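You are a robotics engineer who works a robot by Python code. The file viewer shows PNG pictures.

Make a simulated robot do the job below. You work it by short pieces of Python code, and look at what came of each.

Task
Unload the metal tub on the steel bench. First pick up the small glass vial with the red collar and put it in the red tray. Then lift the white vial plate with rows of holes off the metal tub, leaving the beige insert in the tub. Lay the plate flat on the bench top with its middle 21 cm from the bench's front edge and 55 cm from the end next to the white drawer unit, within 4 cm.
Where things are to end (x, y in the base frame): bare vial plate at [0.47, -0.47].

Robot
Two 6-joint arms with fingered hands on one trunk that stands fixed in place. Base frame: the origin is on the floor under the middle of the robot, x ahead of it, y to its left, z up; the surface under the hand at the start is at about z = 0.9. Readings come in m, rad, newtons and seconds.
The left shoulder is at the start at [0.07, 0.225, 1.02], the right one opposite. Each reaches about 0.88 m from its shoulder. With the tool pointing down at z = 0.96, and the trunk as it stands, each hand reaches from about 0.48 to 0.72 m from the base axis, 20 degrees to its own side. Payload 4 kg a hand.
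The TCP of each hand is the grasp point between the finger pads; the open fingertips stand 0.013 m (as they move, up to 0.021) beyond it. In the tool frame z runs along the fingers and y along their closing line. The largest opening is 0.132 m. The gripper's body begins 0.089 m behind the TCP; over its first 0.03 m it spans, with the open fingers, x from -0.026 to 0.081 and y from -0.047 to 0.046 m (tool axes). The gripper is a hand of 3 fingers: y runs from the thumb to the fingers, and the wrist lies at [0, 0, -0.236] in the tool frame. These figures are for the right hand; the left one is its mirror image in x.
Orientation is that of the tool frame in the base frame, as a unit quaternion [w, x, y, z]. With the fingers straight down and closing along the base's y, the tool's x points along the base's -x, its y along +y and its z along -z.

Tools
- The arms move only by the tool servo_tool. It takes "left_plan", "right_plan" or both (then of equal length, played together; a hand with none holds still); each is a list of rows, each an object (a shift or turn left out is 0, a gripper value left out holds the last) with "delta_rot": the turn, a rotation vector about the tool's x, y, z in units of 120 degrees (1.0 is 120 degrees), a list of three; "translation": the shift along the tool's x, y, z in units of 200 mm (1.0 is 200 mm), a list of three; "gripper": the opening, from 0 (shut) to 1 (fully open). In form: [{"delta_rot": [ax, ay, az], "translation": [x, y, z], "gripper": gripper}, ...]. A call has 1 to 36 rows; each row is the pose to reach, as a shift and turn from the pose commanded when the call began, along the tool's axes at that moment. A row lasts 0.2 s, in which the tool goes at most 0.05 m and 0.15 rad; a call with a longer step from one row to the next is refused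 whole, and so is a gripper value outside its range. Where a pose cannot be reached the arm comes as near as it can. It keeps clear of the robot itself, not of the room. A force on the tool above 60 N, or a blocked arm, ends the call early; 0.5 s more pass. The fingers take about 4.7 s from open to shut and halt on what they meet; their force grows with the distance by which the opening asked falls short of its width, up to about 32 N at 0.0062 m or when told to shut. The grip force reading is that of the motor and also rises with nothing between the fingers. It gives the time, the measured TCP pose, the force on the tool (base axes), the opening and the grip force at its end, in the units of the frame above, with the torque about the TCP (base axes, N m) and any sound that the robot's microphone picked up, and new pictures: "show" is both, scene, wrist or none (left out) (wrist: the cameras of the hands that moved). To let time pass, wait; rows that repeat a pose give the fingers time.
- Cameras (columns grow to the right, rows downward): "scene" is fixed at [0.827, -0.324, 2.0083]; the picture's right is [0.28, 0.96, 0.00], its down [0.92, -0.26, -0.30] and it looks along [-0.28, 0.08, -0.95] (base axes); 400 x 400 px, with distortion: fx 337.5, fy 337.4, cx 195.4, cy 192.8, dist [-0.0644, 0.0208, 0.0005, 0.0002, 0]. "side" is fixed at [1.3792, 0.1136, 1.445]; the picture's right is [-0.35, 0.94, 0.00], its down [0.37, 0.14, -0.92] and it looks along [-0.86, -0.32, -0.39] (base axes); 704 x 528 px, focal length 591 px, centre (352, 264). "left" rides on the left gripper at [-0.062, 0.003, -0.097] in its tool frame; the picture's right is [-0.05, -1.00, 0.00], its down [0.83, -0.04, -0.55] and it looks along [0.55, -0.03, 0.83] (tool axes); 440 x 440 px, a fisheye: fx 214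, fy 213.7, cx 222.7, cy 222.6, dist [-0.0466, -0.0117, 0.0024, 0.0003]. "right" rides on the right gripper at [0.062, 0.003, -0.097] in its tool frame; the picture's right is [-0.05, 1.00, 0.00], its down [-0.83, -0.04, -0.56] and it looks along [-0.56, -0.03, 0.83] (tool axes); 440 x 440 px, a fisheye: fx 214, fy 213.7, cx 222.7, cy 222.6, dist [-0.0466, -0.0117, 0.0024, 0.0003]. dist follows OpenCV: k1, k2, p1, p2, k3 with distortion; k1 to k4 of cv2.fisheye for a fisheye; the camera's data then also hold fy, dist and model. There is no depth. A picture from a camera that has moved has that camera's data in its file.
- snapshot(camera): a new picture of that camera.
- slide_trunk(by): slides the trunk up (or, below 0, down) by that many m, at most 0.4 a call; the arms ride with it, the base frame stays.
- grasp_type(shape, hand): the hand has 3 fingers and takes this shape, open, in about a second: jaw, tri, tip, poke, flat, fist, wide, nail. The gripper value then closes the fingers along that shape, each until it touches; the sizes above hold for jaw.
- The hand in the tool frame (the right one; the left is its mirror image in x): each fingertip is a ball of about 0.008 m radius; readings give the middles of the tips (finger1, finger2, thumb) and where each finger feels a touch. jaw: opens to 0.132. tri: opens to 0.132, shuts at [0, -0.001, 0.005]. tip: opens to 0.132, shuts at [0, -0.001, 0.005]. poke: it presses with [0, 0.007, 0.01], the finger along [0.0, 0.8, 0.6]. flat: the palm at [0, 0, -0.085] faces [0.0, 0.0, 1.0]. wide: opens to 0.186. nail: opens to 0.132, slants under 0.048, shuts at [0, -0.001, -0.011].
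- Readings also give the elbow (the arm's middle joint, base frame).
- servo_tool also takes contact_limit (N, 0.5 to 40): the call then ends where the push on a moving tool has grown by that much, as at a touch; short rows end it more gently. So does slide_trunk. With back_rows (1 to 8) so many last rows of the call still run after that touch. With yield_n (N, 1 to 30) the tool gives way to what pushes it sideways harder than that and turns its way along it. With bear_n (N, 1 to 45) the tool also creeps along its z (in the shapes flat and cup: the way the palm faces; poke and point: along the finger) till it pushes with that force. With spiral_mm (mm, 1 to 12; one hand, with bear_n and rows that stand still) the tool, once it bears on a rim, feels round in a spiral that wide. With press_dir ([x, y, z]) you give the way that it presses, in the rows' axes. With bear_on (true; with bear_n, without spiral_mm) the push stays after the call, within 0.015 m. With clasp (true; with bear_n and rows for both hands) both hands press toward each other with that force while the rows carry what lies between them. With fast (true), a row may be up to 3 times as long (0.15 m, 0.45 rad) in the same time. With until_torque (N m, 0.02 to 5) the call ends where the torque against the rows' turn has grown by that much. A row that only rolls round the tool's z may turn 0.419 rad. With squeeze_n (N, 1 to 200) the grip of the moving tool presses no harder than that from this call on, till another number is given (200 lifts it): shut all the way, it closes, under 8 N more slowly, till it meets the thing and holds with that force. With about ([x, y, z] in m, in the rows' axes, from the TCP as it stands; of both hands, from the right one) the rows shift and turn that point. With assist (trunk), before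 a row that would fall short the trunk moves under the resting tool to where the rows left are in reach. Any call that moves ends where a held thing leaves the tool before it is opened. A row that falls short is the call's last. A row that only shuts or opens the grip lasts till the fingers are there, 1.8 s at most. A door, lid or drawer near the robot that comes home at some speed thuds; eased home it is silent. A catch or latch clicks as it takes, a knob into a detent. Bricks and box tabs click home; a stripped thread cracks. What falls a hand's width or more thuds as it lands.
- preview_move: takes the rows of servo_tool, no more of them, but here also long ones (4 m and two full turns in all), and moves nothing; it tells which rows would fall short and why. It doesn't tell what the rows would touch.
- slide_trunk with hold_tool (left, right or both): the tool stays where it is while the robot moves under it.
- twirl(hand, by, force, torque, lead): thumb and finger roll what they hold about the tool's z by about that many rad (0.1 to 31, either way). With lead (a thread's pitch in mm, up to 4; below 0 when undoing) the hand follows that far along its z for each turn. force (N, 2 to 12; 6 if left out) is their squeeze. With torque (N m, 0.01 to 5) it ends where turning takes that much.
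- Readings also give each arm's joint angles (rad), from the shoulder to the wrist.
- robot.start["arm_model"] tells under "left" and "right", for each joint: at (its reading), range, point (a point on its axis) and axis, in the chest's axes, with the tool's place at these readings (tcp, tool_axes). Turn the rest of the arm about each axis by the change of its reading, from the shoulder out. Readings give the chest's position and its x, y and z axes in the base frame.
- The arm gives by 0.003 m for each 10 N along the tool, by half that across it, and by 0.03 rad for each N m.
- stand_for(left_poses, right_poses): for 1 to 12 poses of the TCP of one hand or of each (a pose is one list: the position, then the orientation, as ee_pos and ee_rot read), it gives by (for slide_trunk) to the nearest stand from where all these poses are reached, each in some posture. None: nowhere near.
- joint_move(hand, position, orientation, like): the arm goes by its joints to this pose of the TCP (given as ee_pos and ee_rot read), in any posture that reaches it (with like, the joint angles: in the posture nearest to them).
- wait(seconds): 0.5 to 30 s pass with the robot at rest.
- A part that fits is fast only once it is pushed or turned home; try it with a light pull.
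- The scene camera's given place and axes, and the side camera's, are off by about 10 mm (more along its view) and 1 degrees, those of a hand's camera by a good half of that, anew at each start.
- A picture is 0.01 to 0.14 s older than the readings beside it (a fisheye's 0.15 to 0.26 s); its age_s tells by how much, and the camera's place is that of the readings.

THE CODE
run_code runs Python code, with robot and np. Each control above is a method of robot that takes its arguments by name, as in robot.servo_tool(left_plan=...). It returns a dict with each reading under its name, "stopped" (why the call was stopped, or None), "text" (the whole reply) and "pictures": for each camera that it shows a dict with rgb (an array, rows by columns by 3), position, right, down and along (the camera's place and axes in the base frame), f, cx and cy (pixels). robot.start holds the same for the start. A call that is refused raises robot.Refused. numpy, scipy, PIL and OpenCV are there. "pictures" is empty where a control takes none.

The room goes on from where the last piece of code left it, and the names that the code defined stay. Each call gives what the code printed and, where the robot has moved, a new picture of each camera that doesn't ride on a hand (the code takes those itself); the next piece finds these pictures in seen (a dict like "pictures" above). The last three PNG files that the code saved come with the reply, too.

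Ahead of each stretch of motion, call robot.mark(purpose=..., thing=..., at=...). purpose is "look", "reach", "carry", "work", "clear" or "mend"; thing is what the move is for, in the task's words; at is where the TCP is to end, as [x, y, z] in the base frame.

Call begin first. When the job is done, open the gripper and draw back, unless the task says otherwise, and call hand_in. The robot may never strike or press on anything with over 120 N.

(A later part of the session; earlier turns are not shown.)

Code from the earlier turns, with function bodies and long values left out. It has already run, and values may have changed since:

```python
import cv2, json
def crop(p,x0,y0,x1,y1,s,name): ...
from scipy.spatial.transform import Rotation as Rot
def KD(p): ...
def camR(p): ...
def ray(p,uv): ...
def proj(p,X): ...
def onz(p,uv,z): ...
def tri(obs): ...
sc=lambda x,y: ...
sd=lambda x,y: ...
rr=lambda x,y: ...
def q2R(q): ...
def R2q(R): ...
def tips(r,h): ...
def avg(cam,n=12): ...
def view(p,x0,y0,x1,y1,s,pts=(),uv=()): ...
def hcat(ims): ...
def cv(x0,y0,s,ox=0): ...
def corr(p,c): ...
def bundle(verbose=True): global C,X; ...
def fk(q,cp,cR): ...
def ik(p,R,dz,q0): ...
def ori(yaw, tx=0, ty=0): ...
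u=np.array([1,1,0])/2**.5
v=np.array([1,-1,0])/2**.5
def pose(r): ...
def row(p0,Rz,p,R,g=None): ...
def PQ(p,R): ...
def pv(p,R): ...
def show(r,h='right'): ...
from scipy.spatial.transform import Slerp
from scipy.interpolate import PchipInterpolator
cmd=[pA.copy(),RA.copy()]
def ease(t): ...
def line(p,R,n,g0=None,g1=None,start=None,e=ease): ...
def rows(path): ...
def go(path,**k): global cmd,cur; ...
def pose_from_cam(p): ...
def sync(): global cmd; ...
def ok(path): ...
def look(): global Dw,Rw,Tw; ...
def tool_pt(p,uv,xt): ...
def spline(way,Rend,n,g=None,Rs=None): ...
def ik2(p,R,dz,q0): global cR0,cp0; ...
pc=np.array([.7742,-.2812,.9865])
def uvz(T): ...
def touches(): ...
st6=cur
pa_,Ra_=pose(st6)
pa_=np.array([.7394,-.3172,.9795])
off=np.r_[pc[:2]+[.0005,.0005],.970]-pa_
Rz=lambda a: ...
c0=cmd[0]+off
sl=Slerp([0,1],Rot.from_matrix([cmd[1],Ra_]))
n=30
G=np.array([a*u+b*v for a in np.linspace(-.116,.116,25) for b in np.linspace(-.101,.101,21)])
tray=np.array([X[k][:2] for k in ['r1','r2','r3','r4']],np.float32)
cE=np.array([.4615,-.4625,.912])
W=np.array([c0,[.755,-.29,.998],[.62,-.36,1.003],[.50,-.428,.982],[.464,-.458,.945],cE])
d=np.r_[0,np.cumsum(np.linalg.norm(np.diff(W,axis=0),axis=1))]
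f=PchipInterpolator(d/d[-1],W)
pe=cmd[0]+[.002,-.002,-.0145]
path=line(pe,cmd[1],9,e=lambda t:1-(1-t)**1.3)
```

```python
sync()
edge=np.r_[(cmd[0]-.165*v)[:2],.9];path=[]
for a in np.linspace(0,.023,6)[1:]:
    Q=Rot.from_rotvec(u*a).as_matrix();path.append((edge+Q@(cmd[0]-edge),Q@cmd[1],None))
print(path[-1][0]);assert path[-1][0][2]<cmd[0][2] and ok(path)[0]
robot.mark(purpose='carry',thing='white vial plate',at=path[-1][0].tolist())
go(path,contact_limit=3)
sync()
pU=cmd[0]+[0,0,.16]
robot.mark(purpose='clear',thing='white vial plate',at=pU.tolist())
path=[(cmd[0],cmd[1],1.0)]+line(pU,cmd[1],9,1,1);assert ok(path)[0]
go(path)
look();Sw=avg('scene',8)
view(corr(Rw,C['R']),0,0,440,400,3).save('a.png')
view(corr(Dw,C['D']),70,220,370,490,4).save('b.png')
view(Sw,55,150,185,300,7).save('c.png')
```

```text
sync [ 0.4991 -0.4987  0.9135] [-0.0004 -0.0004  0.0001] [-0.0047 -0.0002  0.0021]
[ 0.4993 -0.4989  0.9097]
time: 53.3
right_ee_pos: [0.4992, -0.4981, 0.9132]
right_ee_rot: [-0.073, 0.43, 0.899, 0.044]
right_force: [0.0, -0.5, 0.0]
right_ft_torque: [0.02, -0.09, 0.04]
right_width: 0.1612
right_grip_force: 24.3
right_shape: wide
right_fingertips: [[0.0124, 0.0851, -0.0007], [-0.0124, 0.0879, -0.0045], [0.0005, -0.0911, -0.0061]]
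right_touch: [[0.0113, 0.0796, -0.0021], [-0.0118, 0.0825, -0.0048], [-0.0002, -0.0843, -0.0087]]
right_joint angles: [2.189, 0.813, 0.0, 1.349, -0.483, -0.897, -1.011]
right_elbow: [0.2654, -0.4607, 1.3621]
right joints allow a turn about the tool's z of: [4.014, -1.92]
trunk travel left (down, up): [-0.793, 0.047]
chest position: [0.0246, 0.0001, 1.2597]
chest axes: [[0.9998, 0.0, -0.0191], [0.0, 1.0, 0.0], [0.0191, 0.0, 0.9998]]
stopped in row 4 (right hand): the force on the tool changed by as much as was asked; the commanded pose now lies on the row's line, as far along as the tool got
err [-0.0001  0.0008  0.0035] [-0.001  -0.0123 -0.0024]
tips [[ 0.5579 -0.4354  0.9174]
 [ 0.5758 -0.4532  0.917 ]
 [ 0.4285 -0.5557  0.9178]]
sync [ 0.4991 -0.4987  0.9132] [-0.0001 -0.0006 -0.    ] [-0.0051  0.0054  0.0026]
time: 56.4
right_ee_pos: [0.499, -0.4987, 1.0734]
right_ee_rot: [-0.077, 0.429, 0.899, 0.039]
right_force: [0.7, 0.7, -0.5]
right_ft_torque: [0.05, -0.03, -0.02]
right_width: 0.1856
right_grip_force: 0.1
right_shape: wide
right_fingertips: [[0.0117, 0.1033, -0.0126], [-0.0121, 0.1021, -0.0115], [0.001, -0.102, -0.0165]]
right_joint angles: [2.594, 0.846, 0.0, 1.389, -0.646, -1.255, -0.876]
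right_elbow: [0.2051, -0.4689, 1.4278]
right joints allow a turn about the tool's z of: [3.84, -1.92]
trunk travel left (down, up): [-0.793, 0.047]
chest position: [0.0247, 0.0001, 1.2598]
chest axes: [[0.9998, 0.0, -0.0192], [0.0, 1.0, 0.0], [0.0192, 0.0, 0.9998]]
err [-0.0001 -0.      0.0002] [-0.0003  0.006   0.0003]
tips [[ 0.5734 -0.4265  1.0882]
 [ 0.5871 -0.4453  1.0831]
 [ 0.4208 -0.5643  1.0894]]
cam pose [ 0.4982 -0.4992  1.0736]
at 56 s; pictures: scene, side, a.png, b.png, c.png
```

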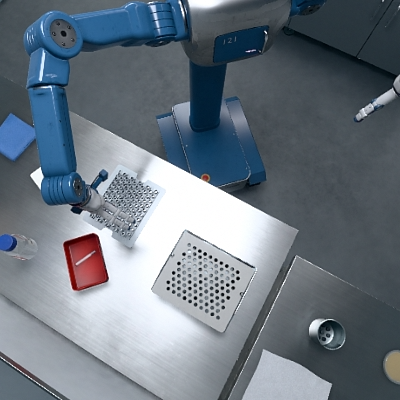

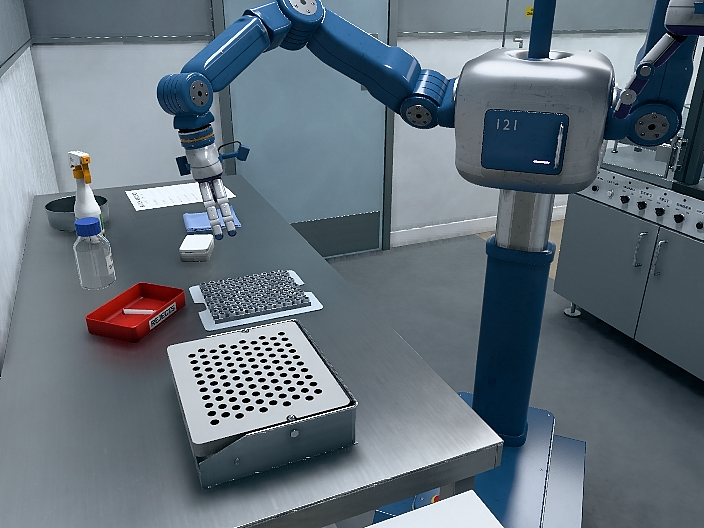

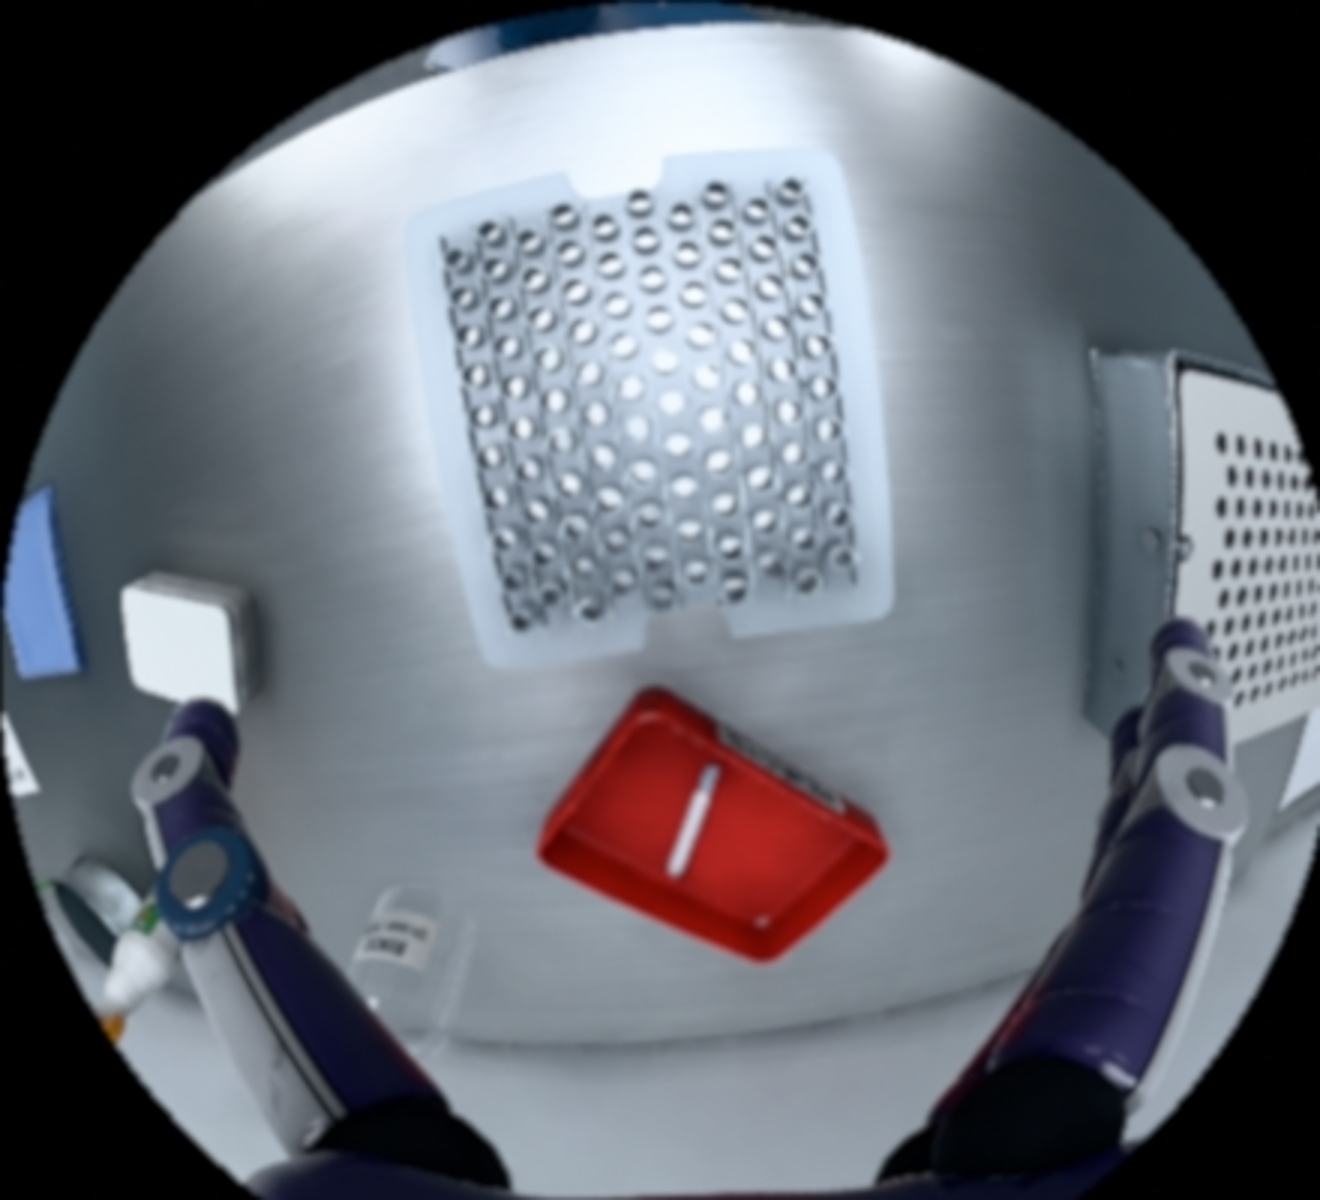

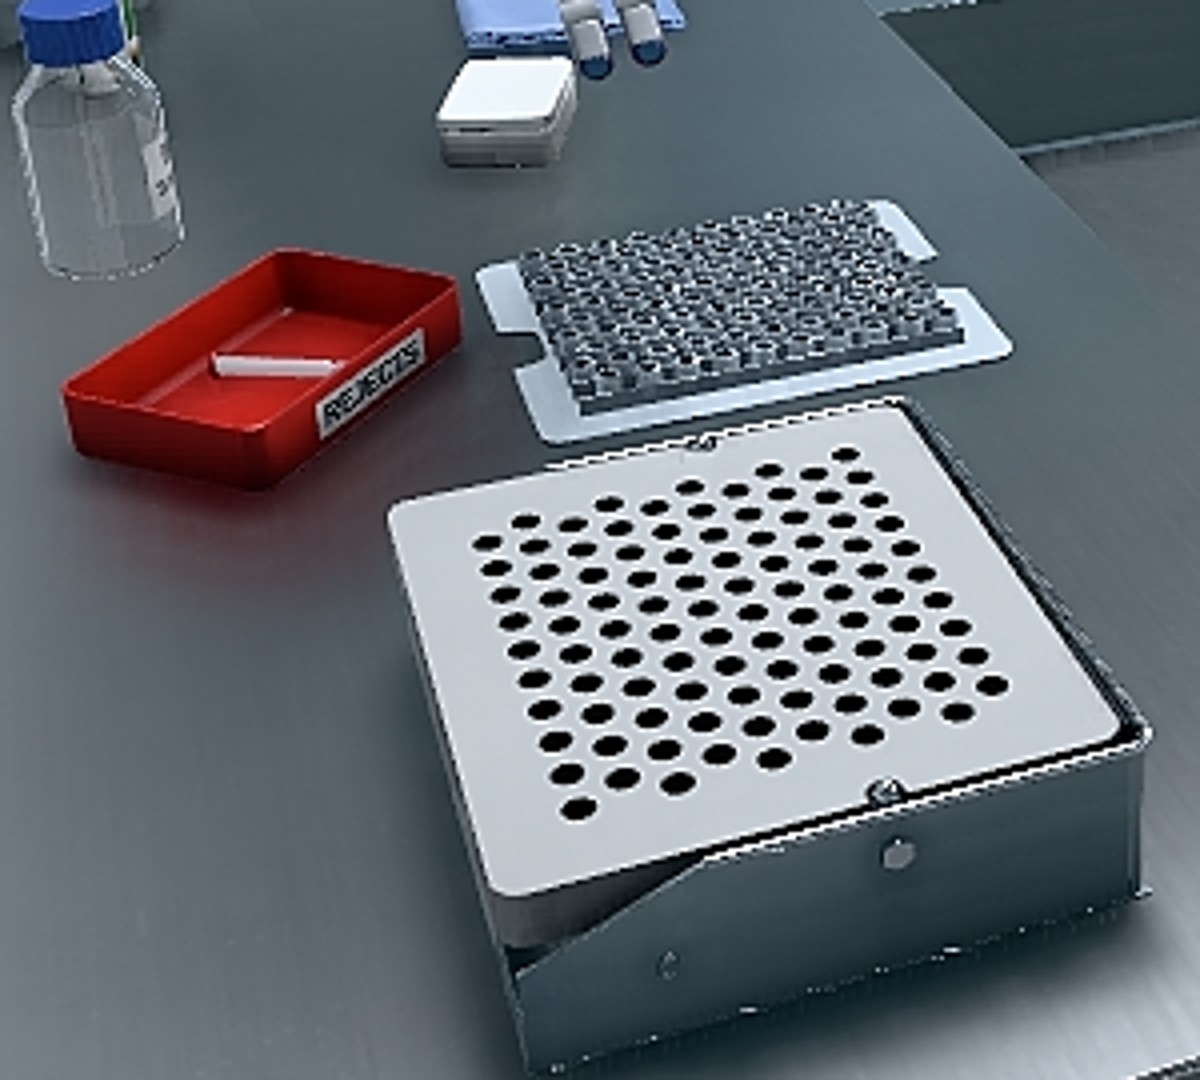

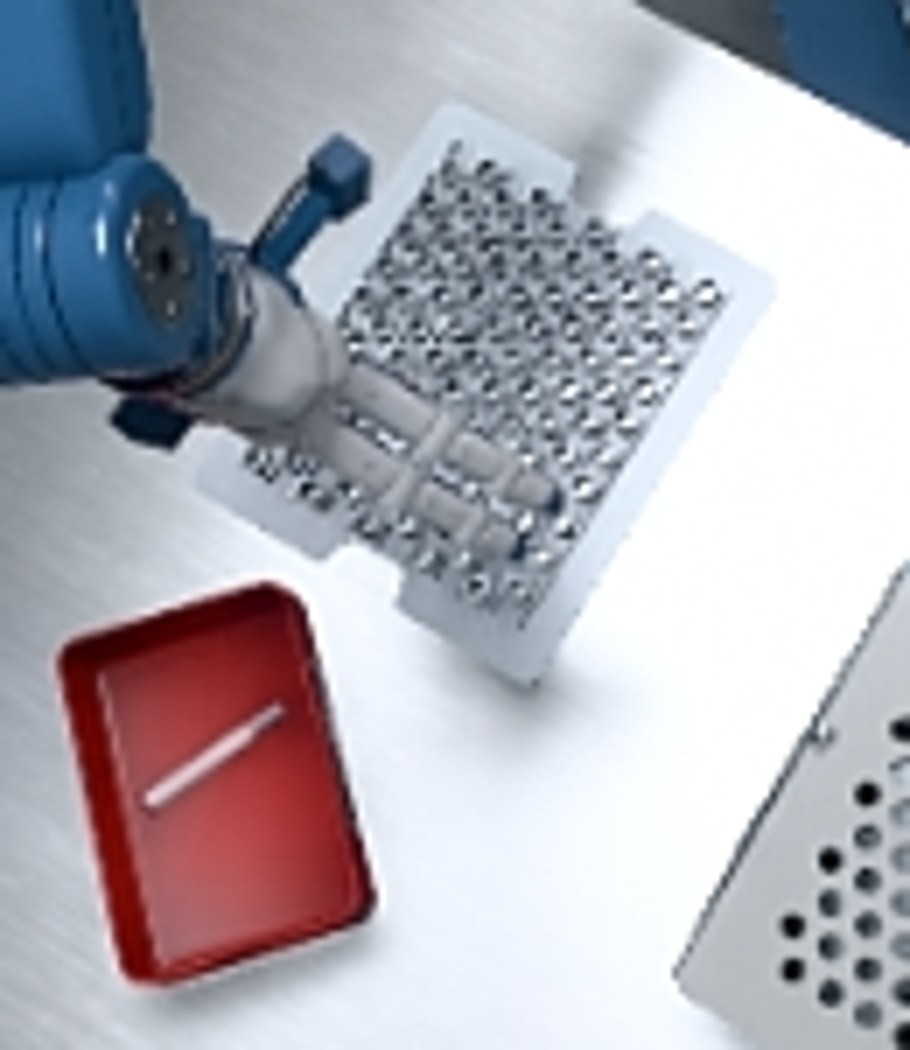

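```python
Sc,Dc,Rc=corr(Sw,C['S']),corr(Dw,C['D']),corr(Rw,C['R'])
a=cv(55,150,7);b=cv(70,220,4);c=cv(0,0,3)
K=[tri([(Sc,a(*s_)),(Dc,b(*d_)),(Rc,c(*r_))])[0] for s_,d_,r_ in [((450,100),(892,201),(408,218)),((777,280),(1012,354),(832,150)),((530,686),(547,443),(888,612)),((192,478),(476,270),(490,664))]]
m=np.mean(K,0);print(np.array(K),m)
zb=.9;bc=onz(Dc,(502.5,441),zb);fe=onz(Dc,(290,224),zb);ee=onz(Dc,(240,526),zb)
def dl(p,a,b): d=(b-a)[:2]/np.linalg.norm((b-a)[:2]);w=(p-a)[:2];return abs(d[0]*w[1]-d[1]*w[0])
print('from front',dl(m,bc,fe),'from end',dl(m,bc,ee))
```

```text
[[ 0.3131 -0.4505  0.9042]
 [ 0.4494 -0.3154  0.9029]
 [ 0.609  -0.4759  0.9033]
 [ 0.4709 -0.6111  0.9045]] [ 0.4606 -0.4632  0.9037]
from front 0.20462281835996018 from end 0.5508658427929207
at 56 s; pictures: none, as the robot has not moved
```

Request:
hand_in()

```text
Handed in.
```

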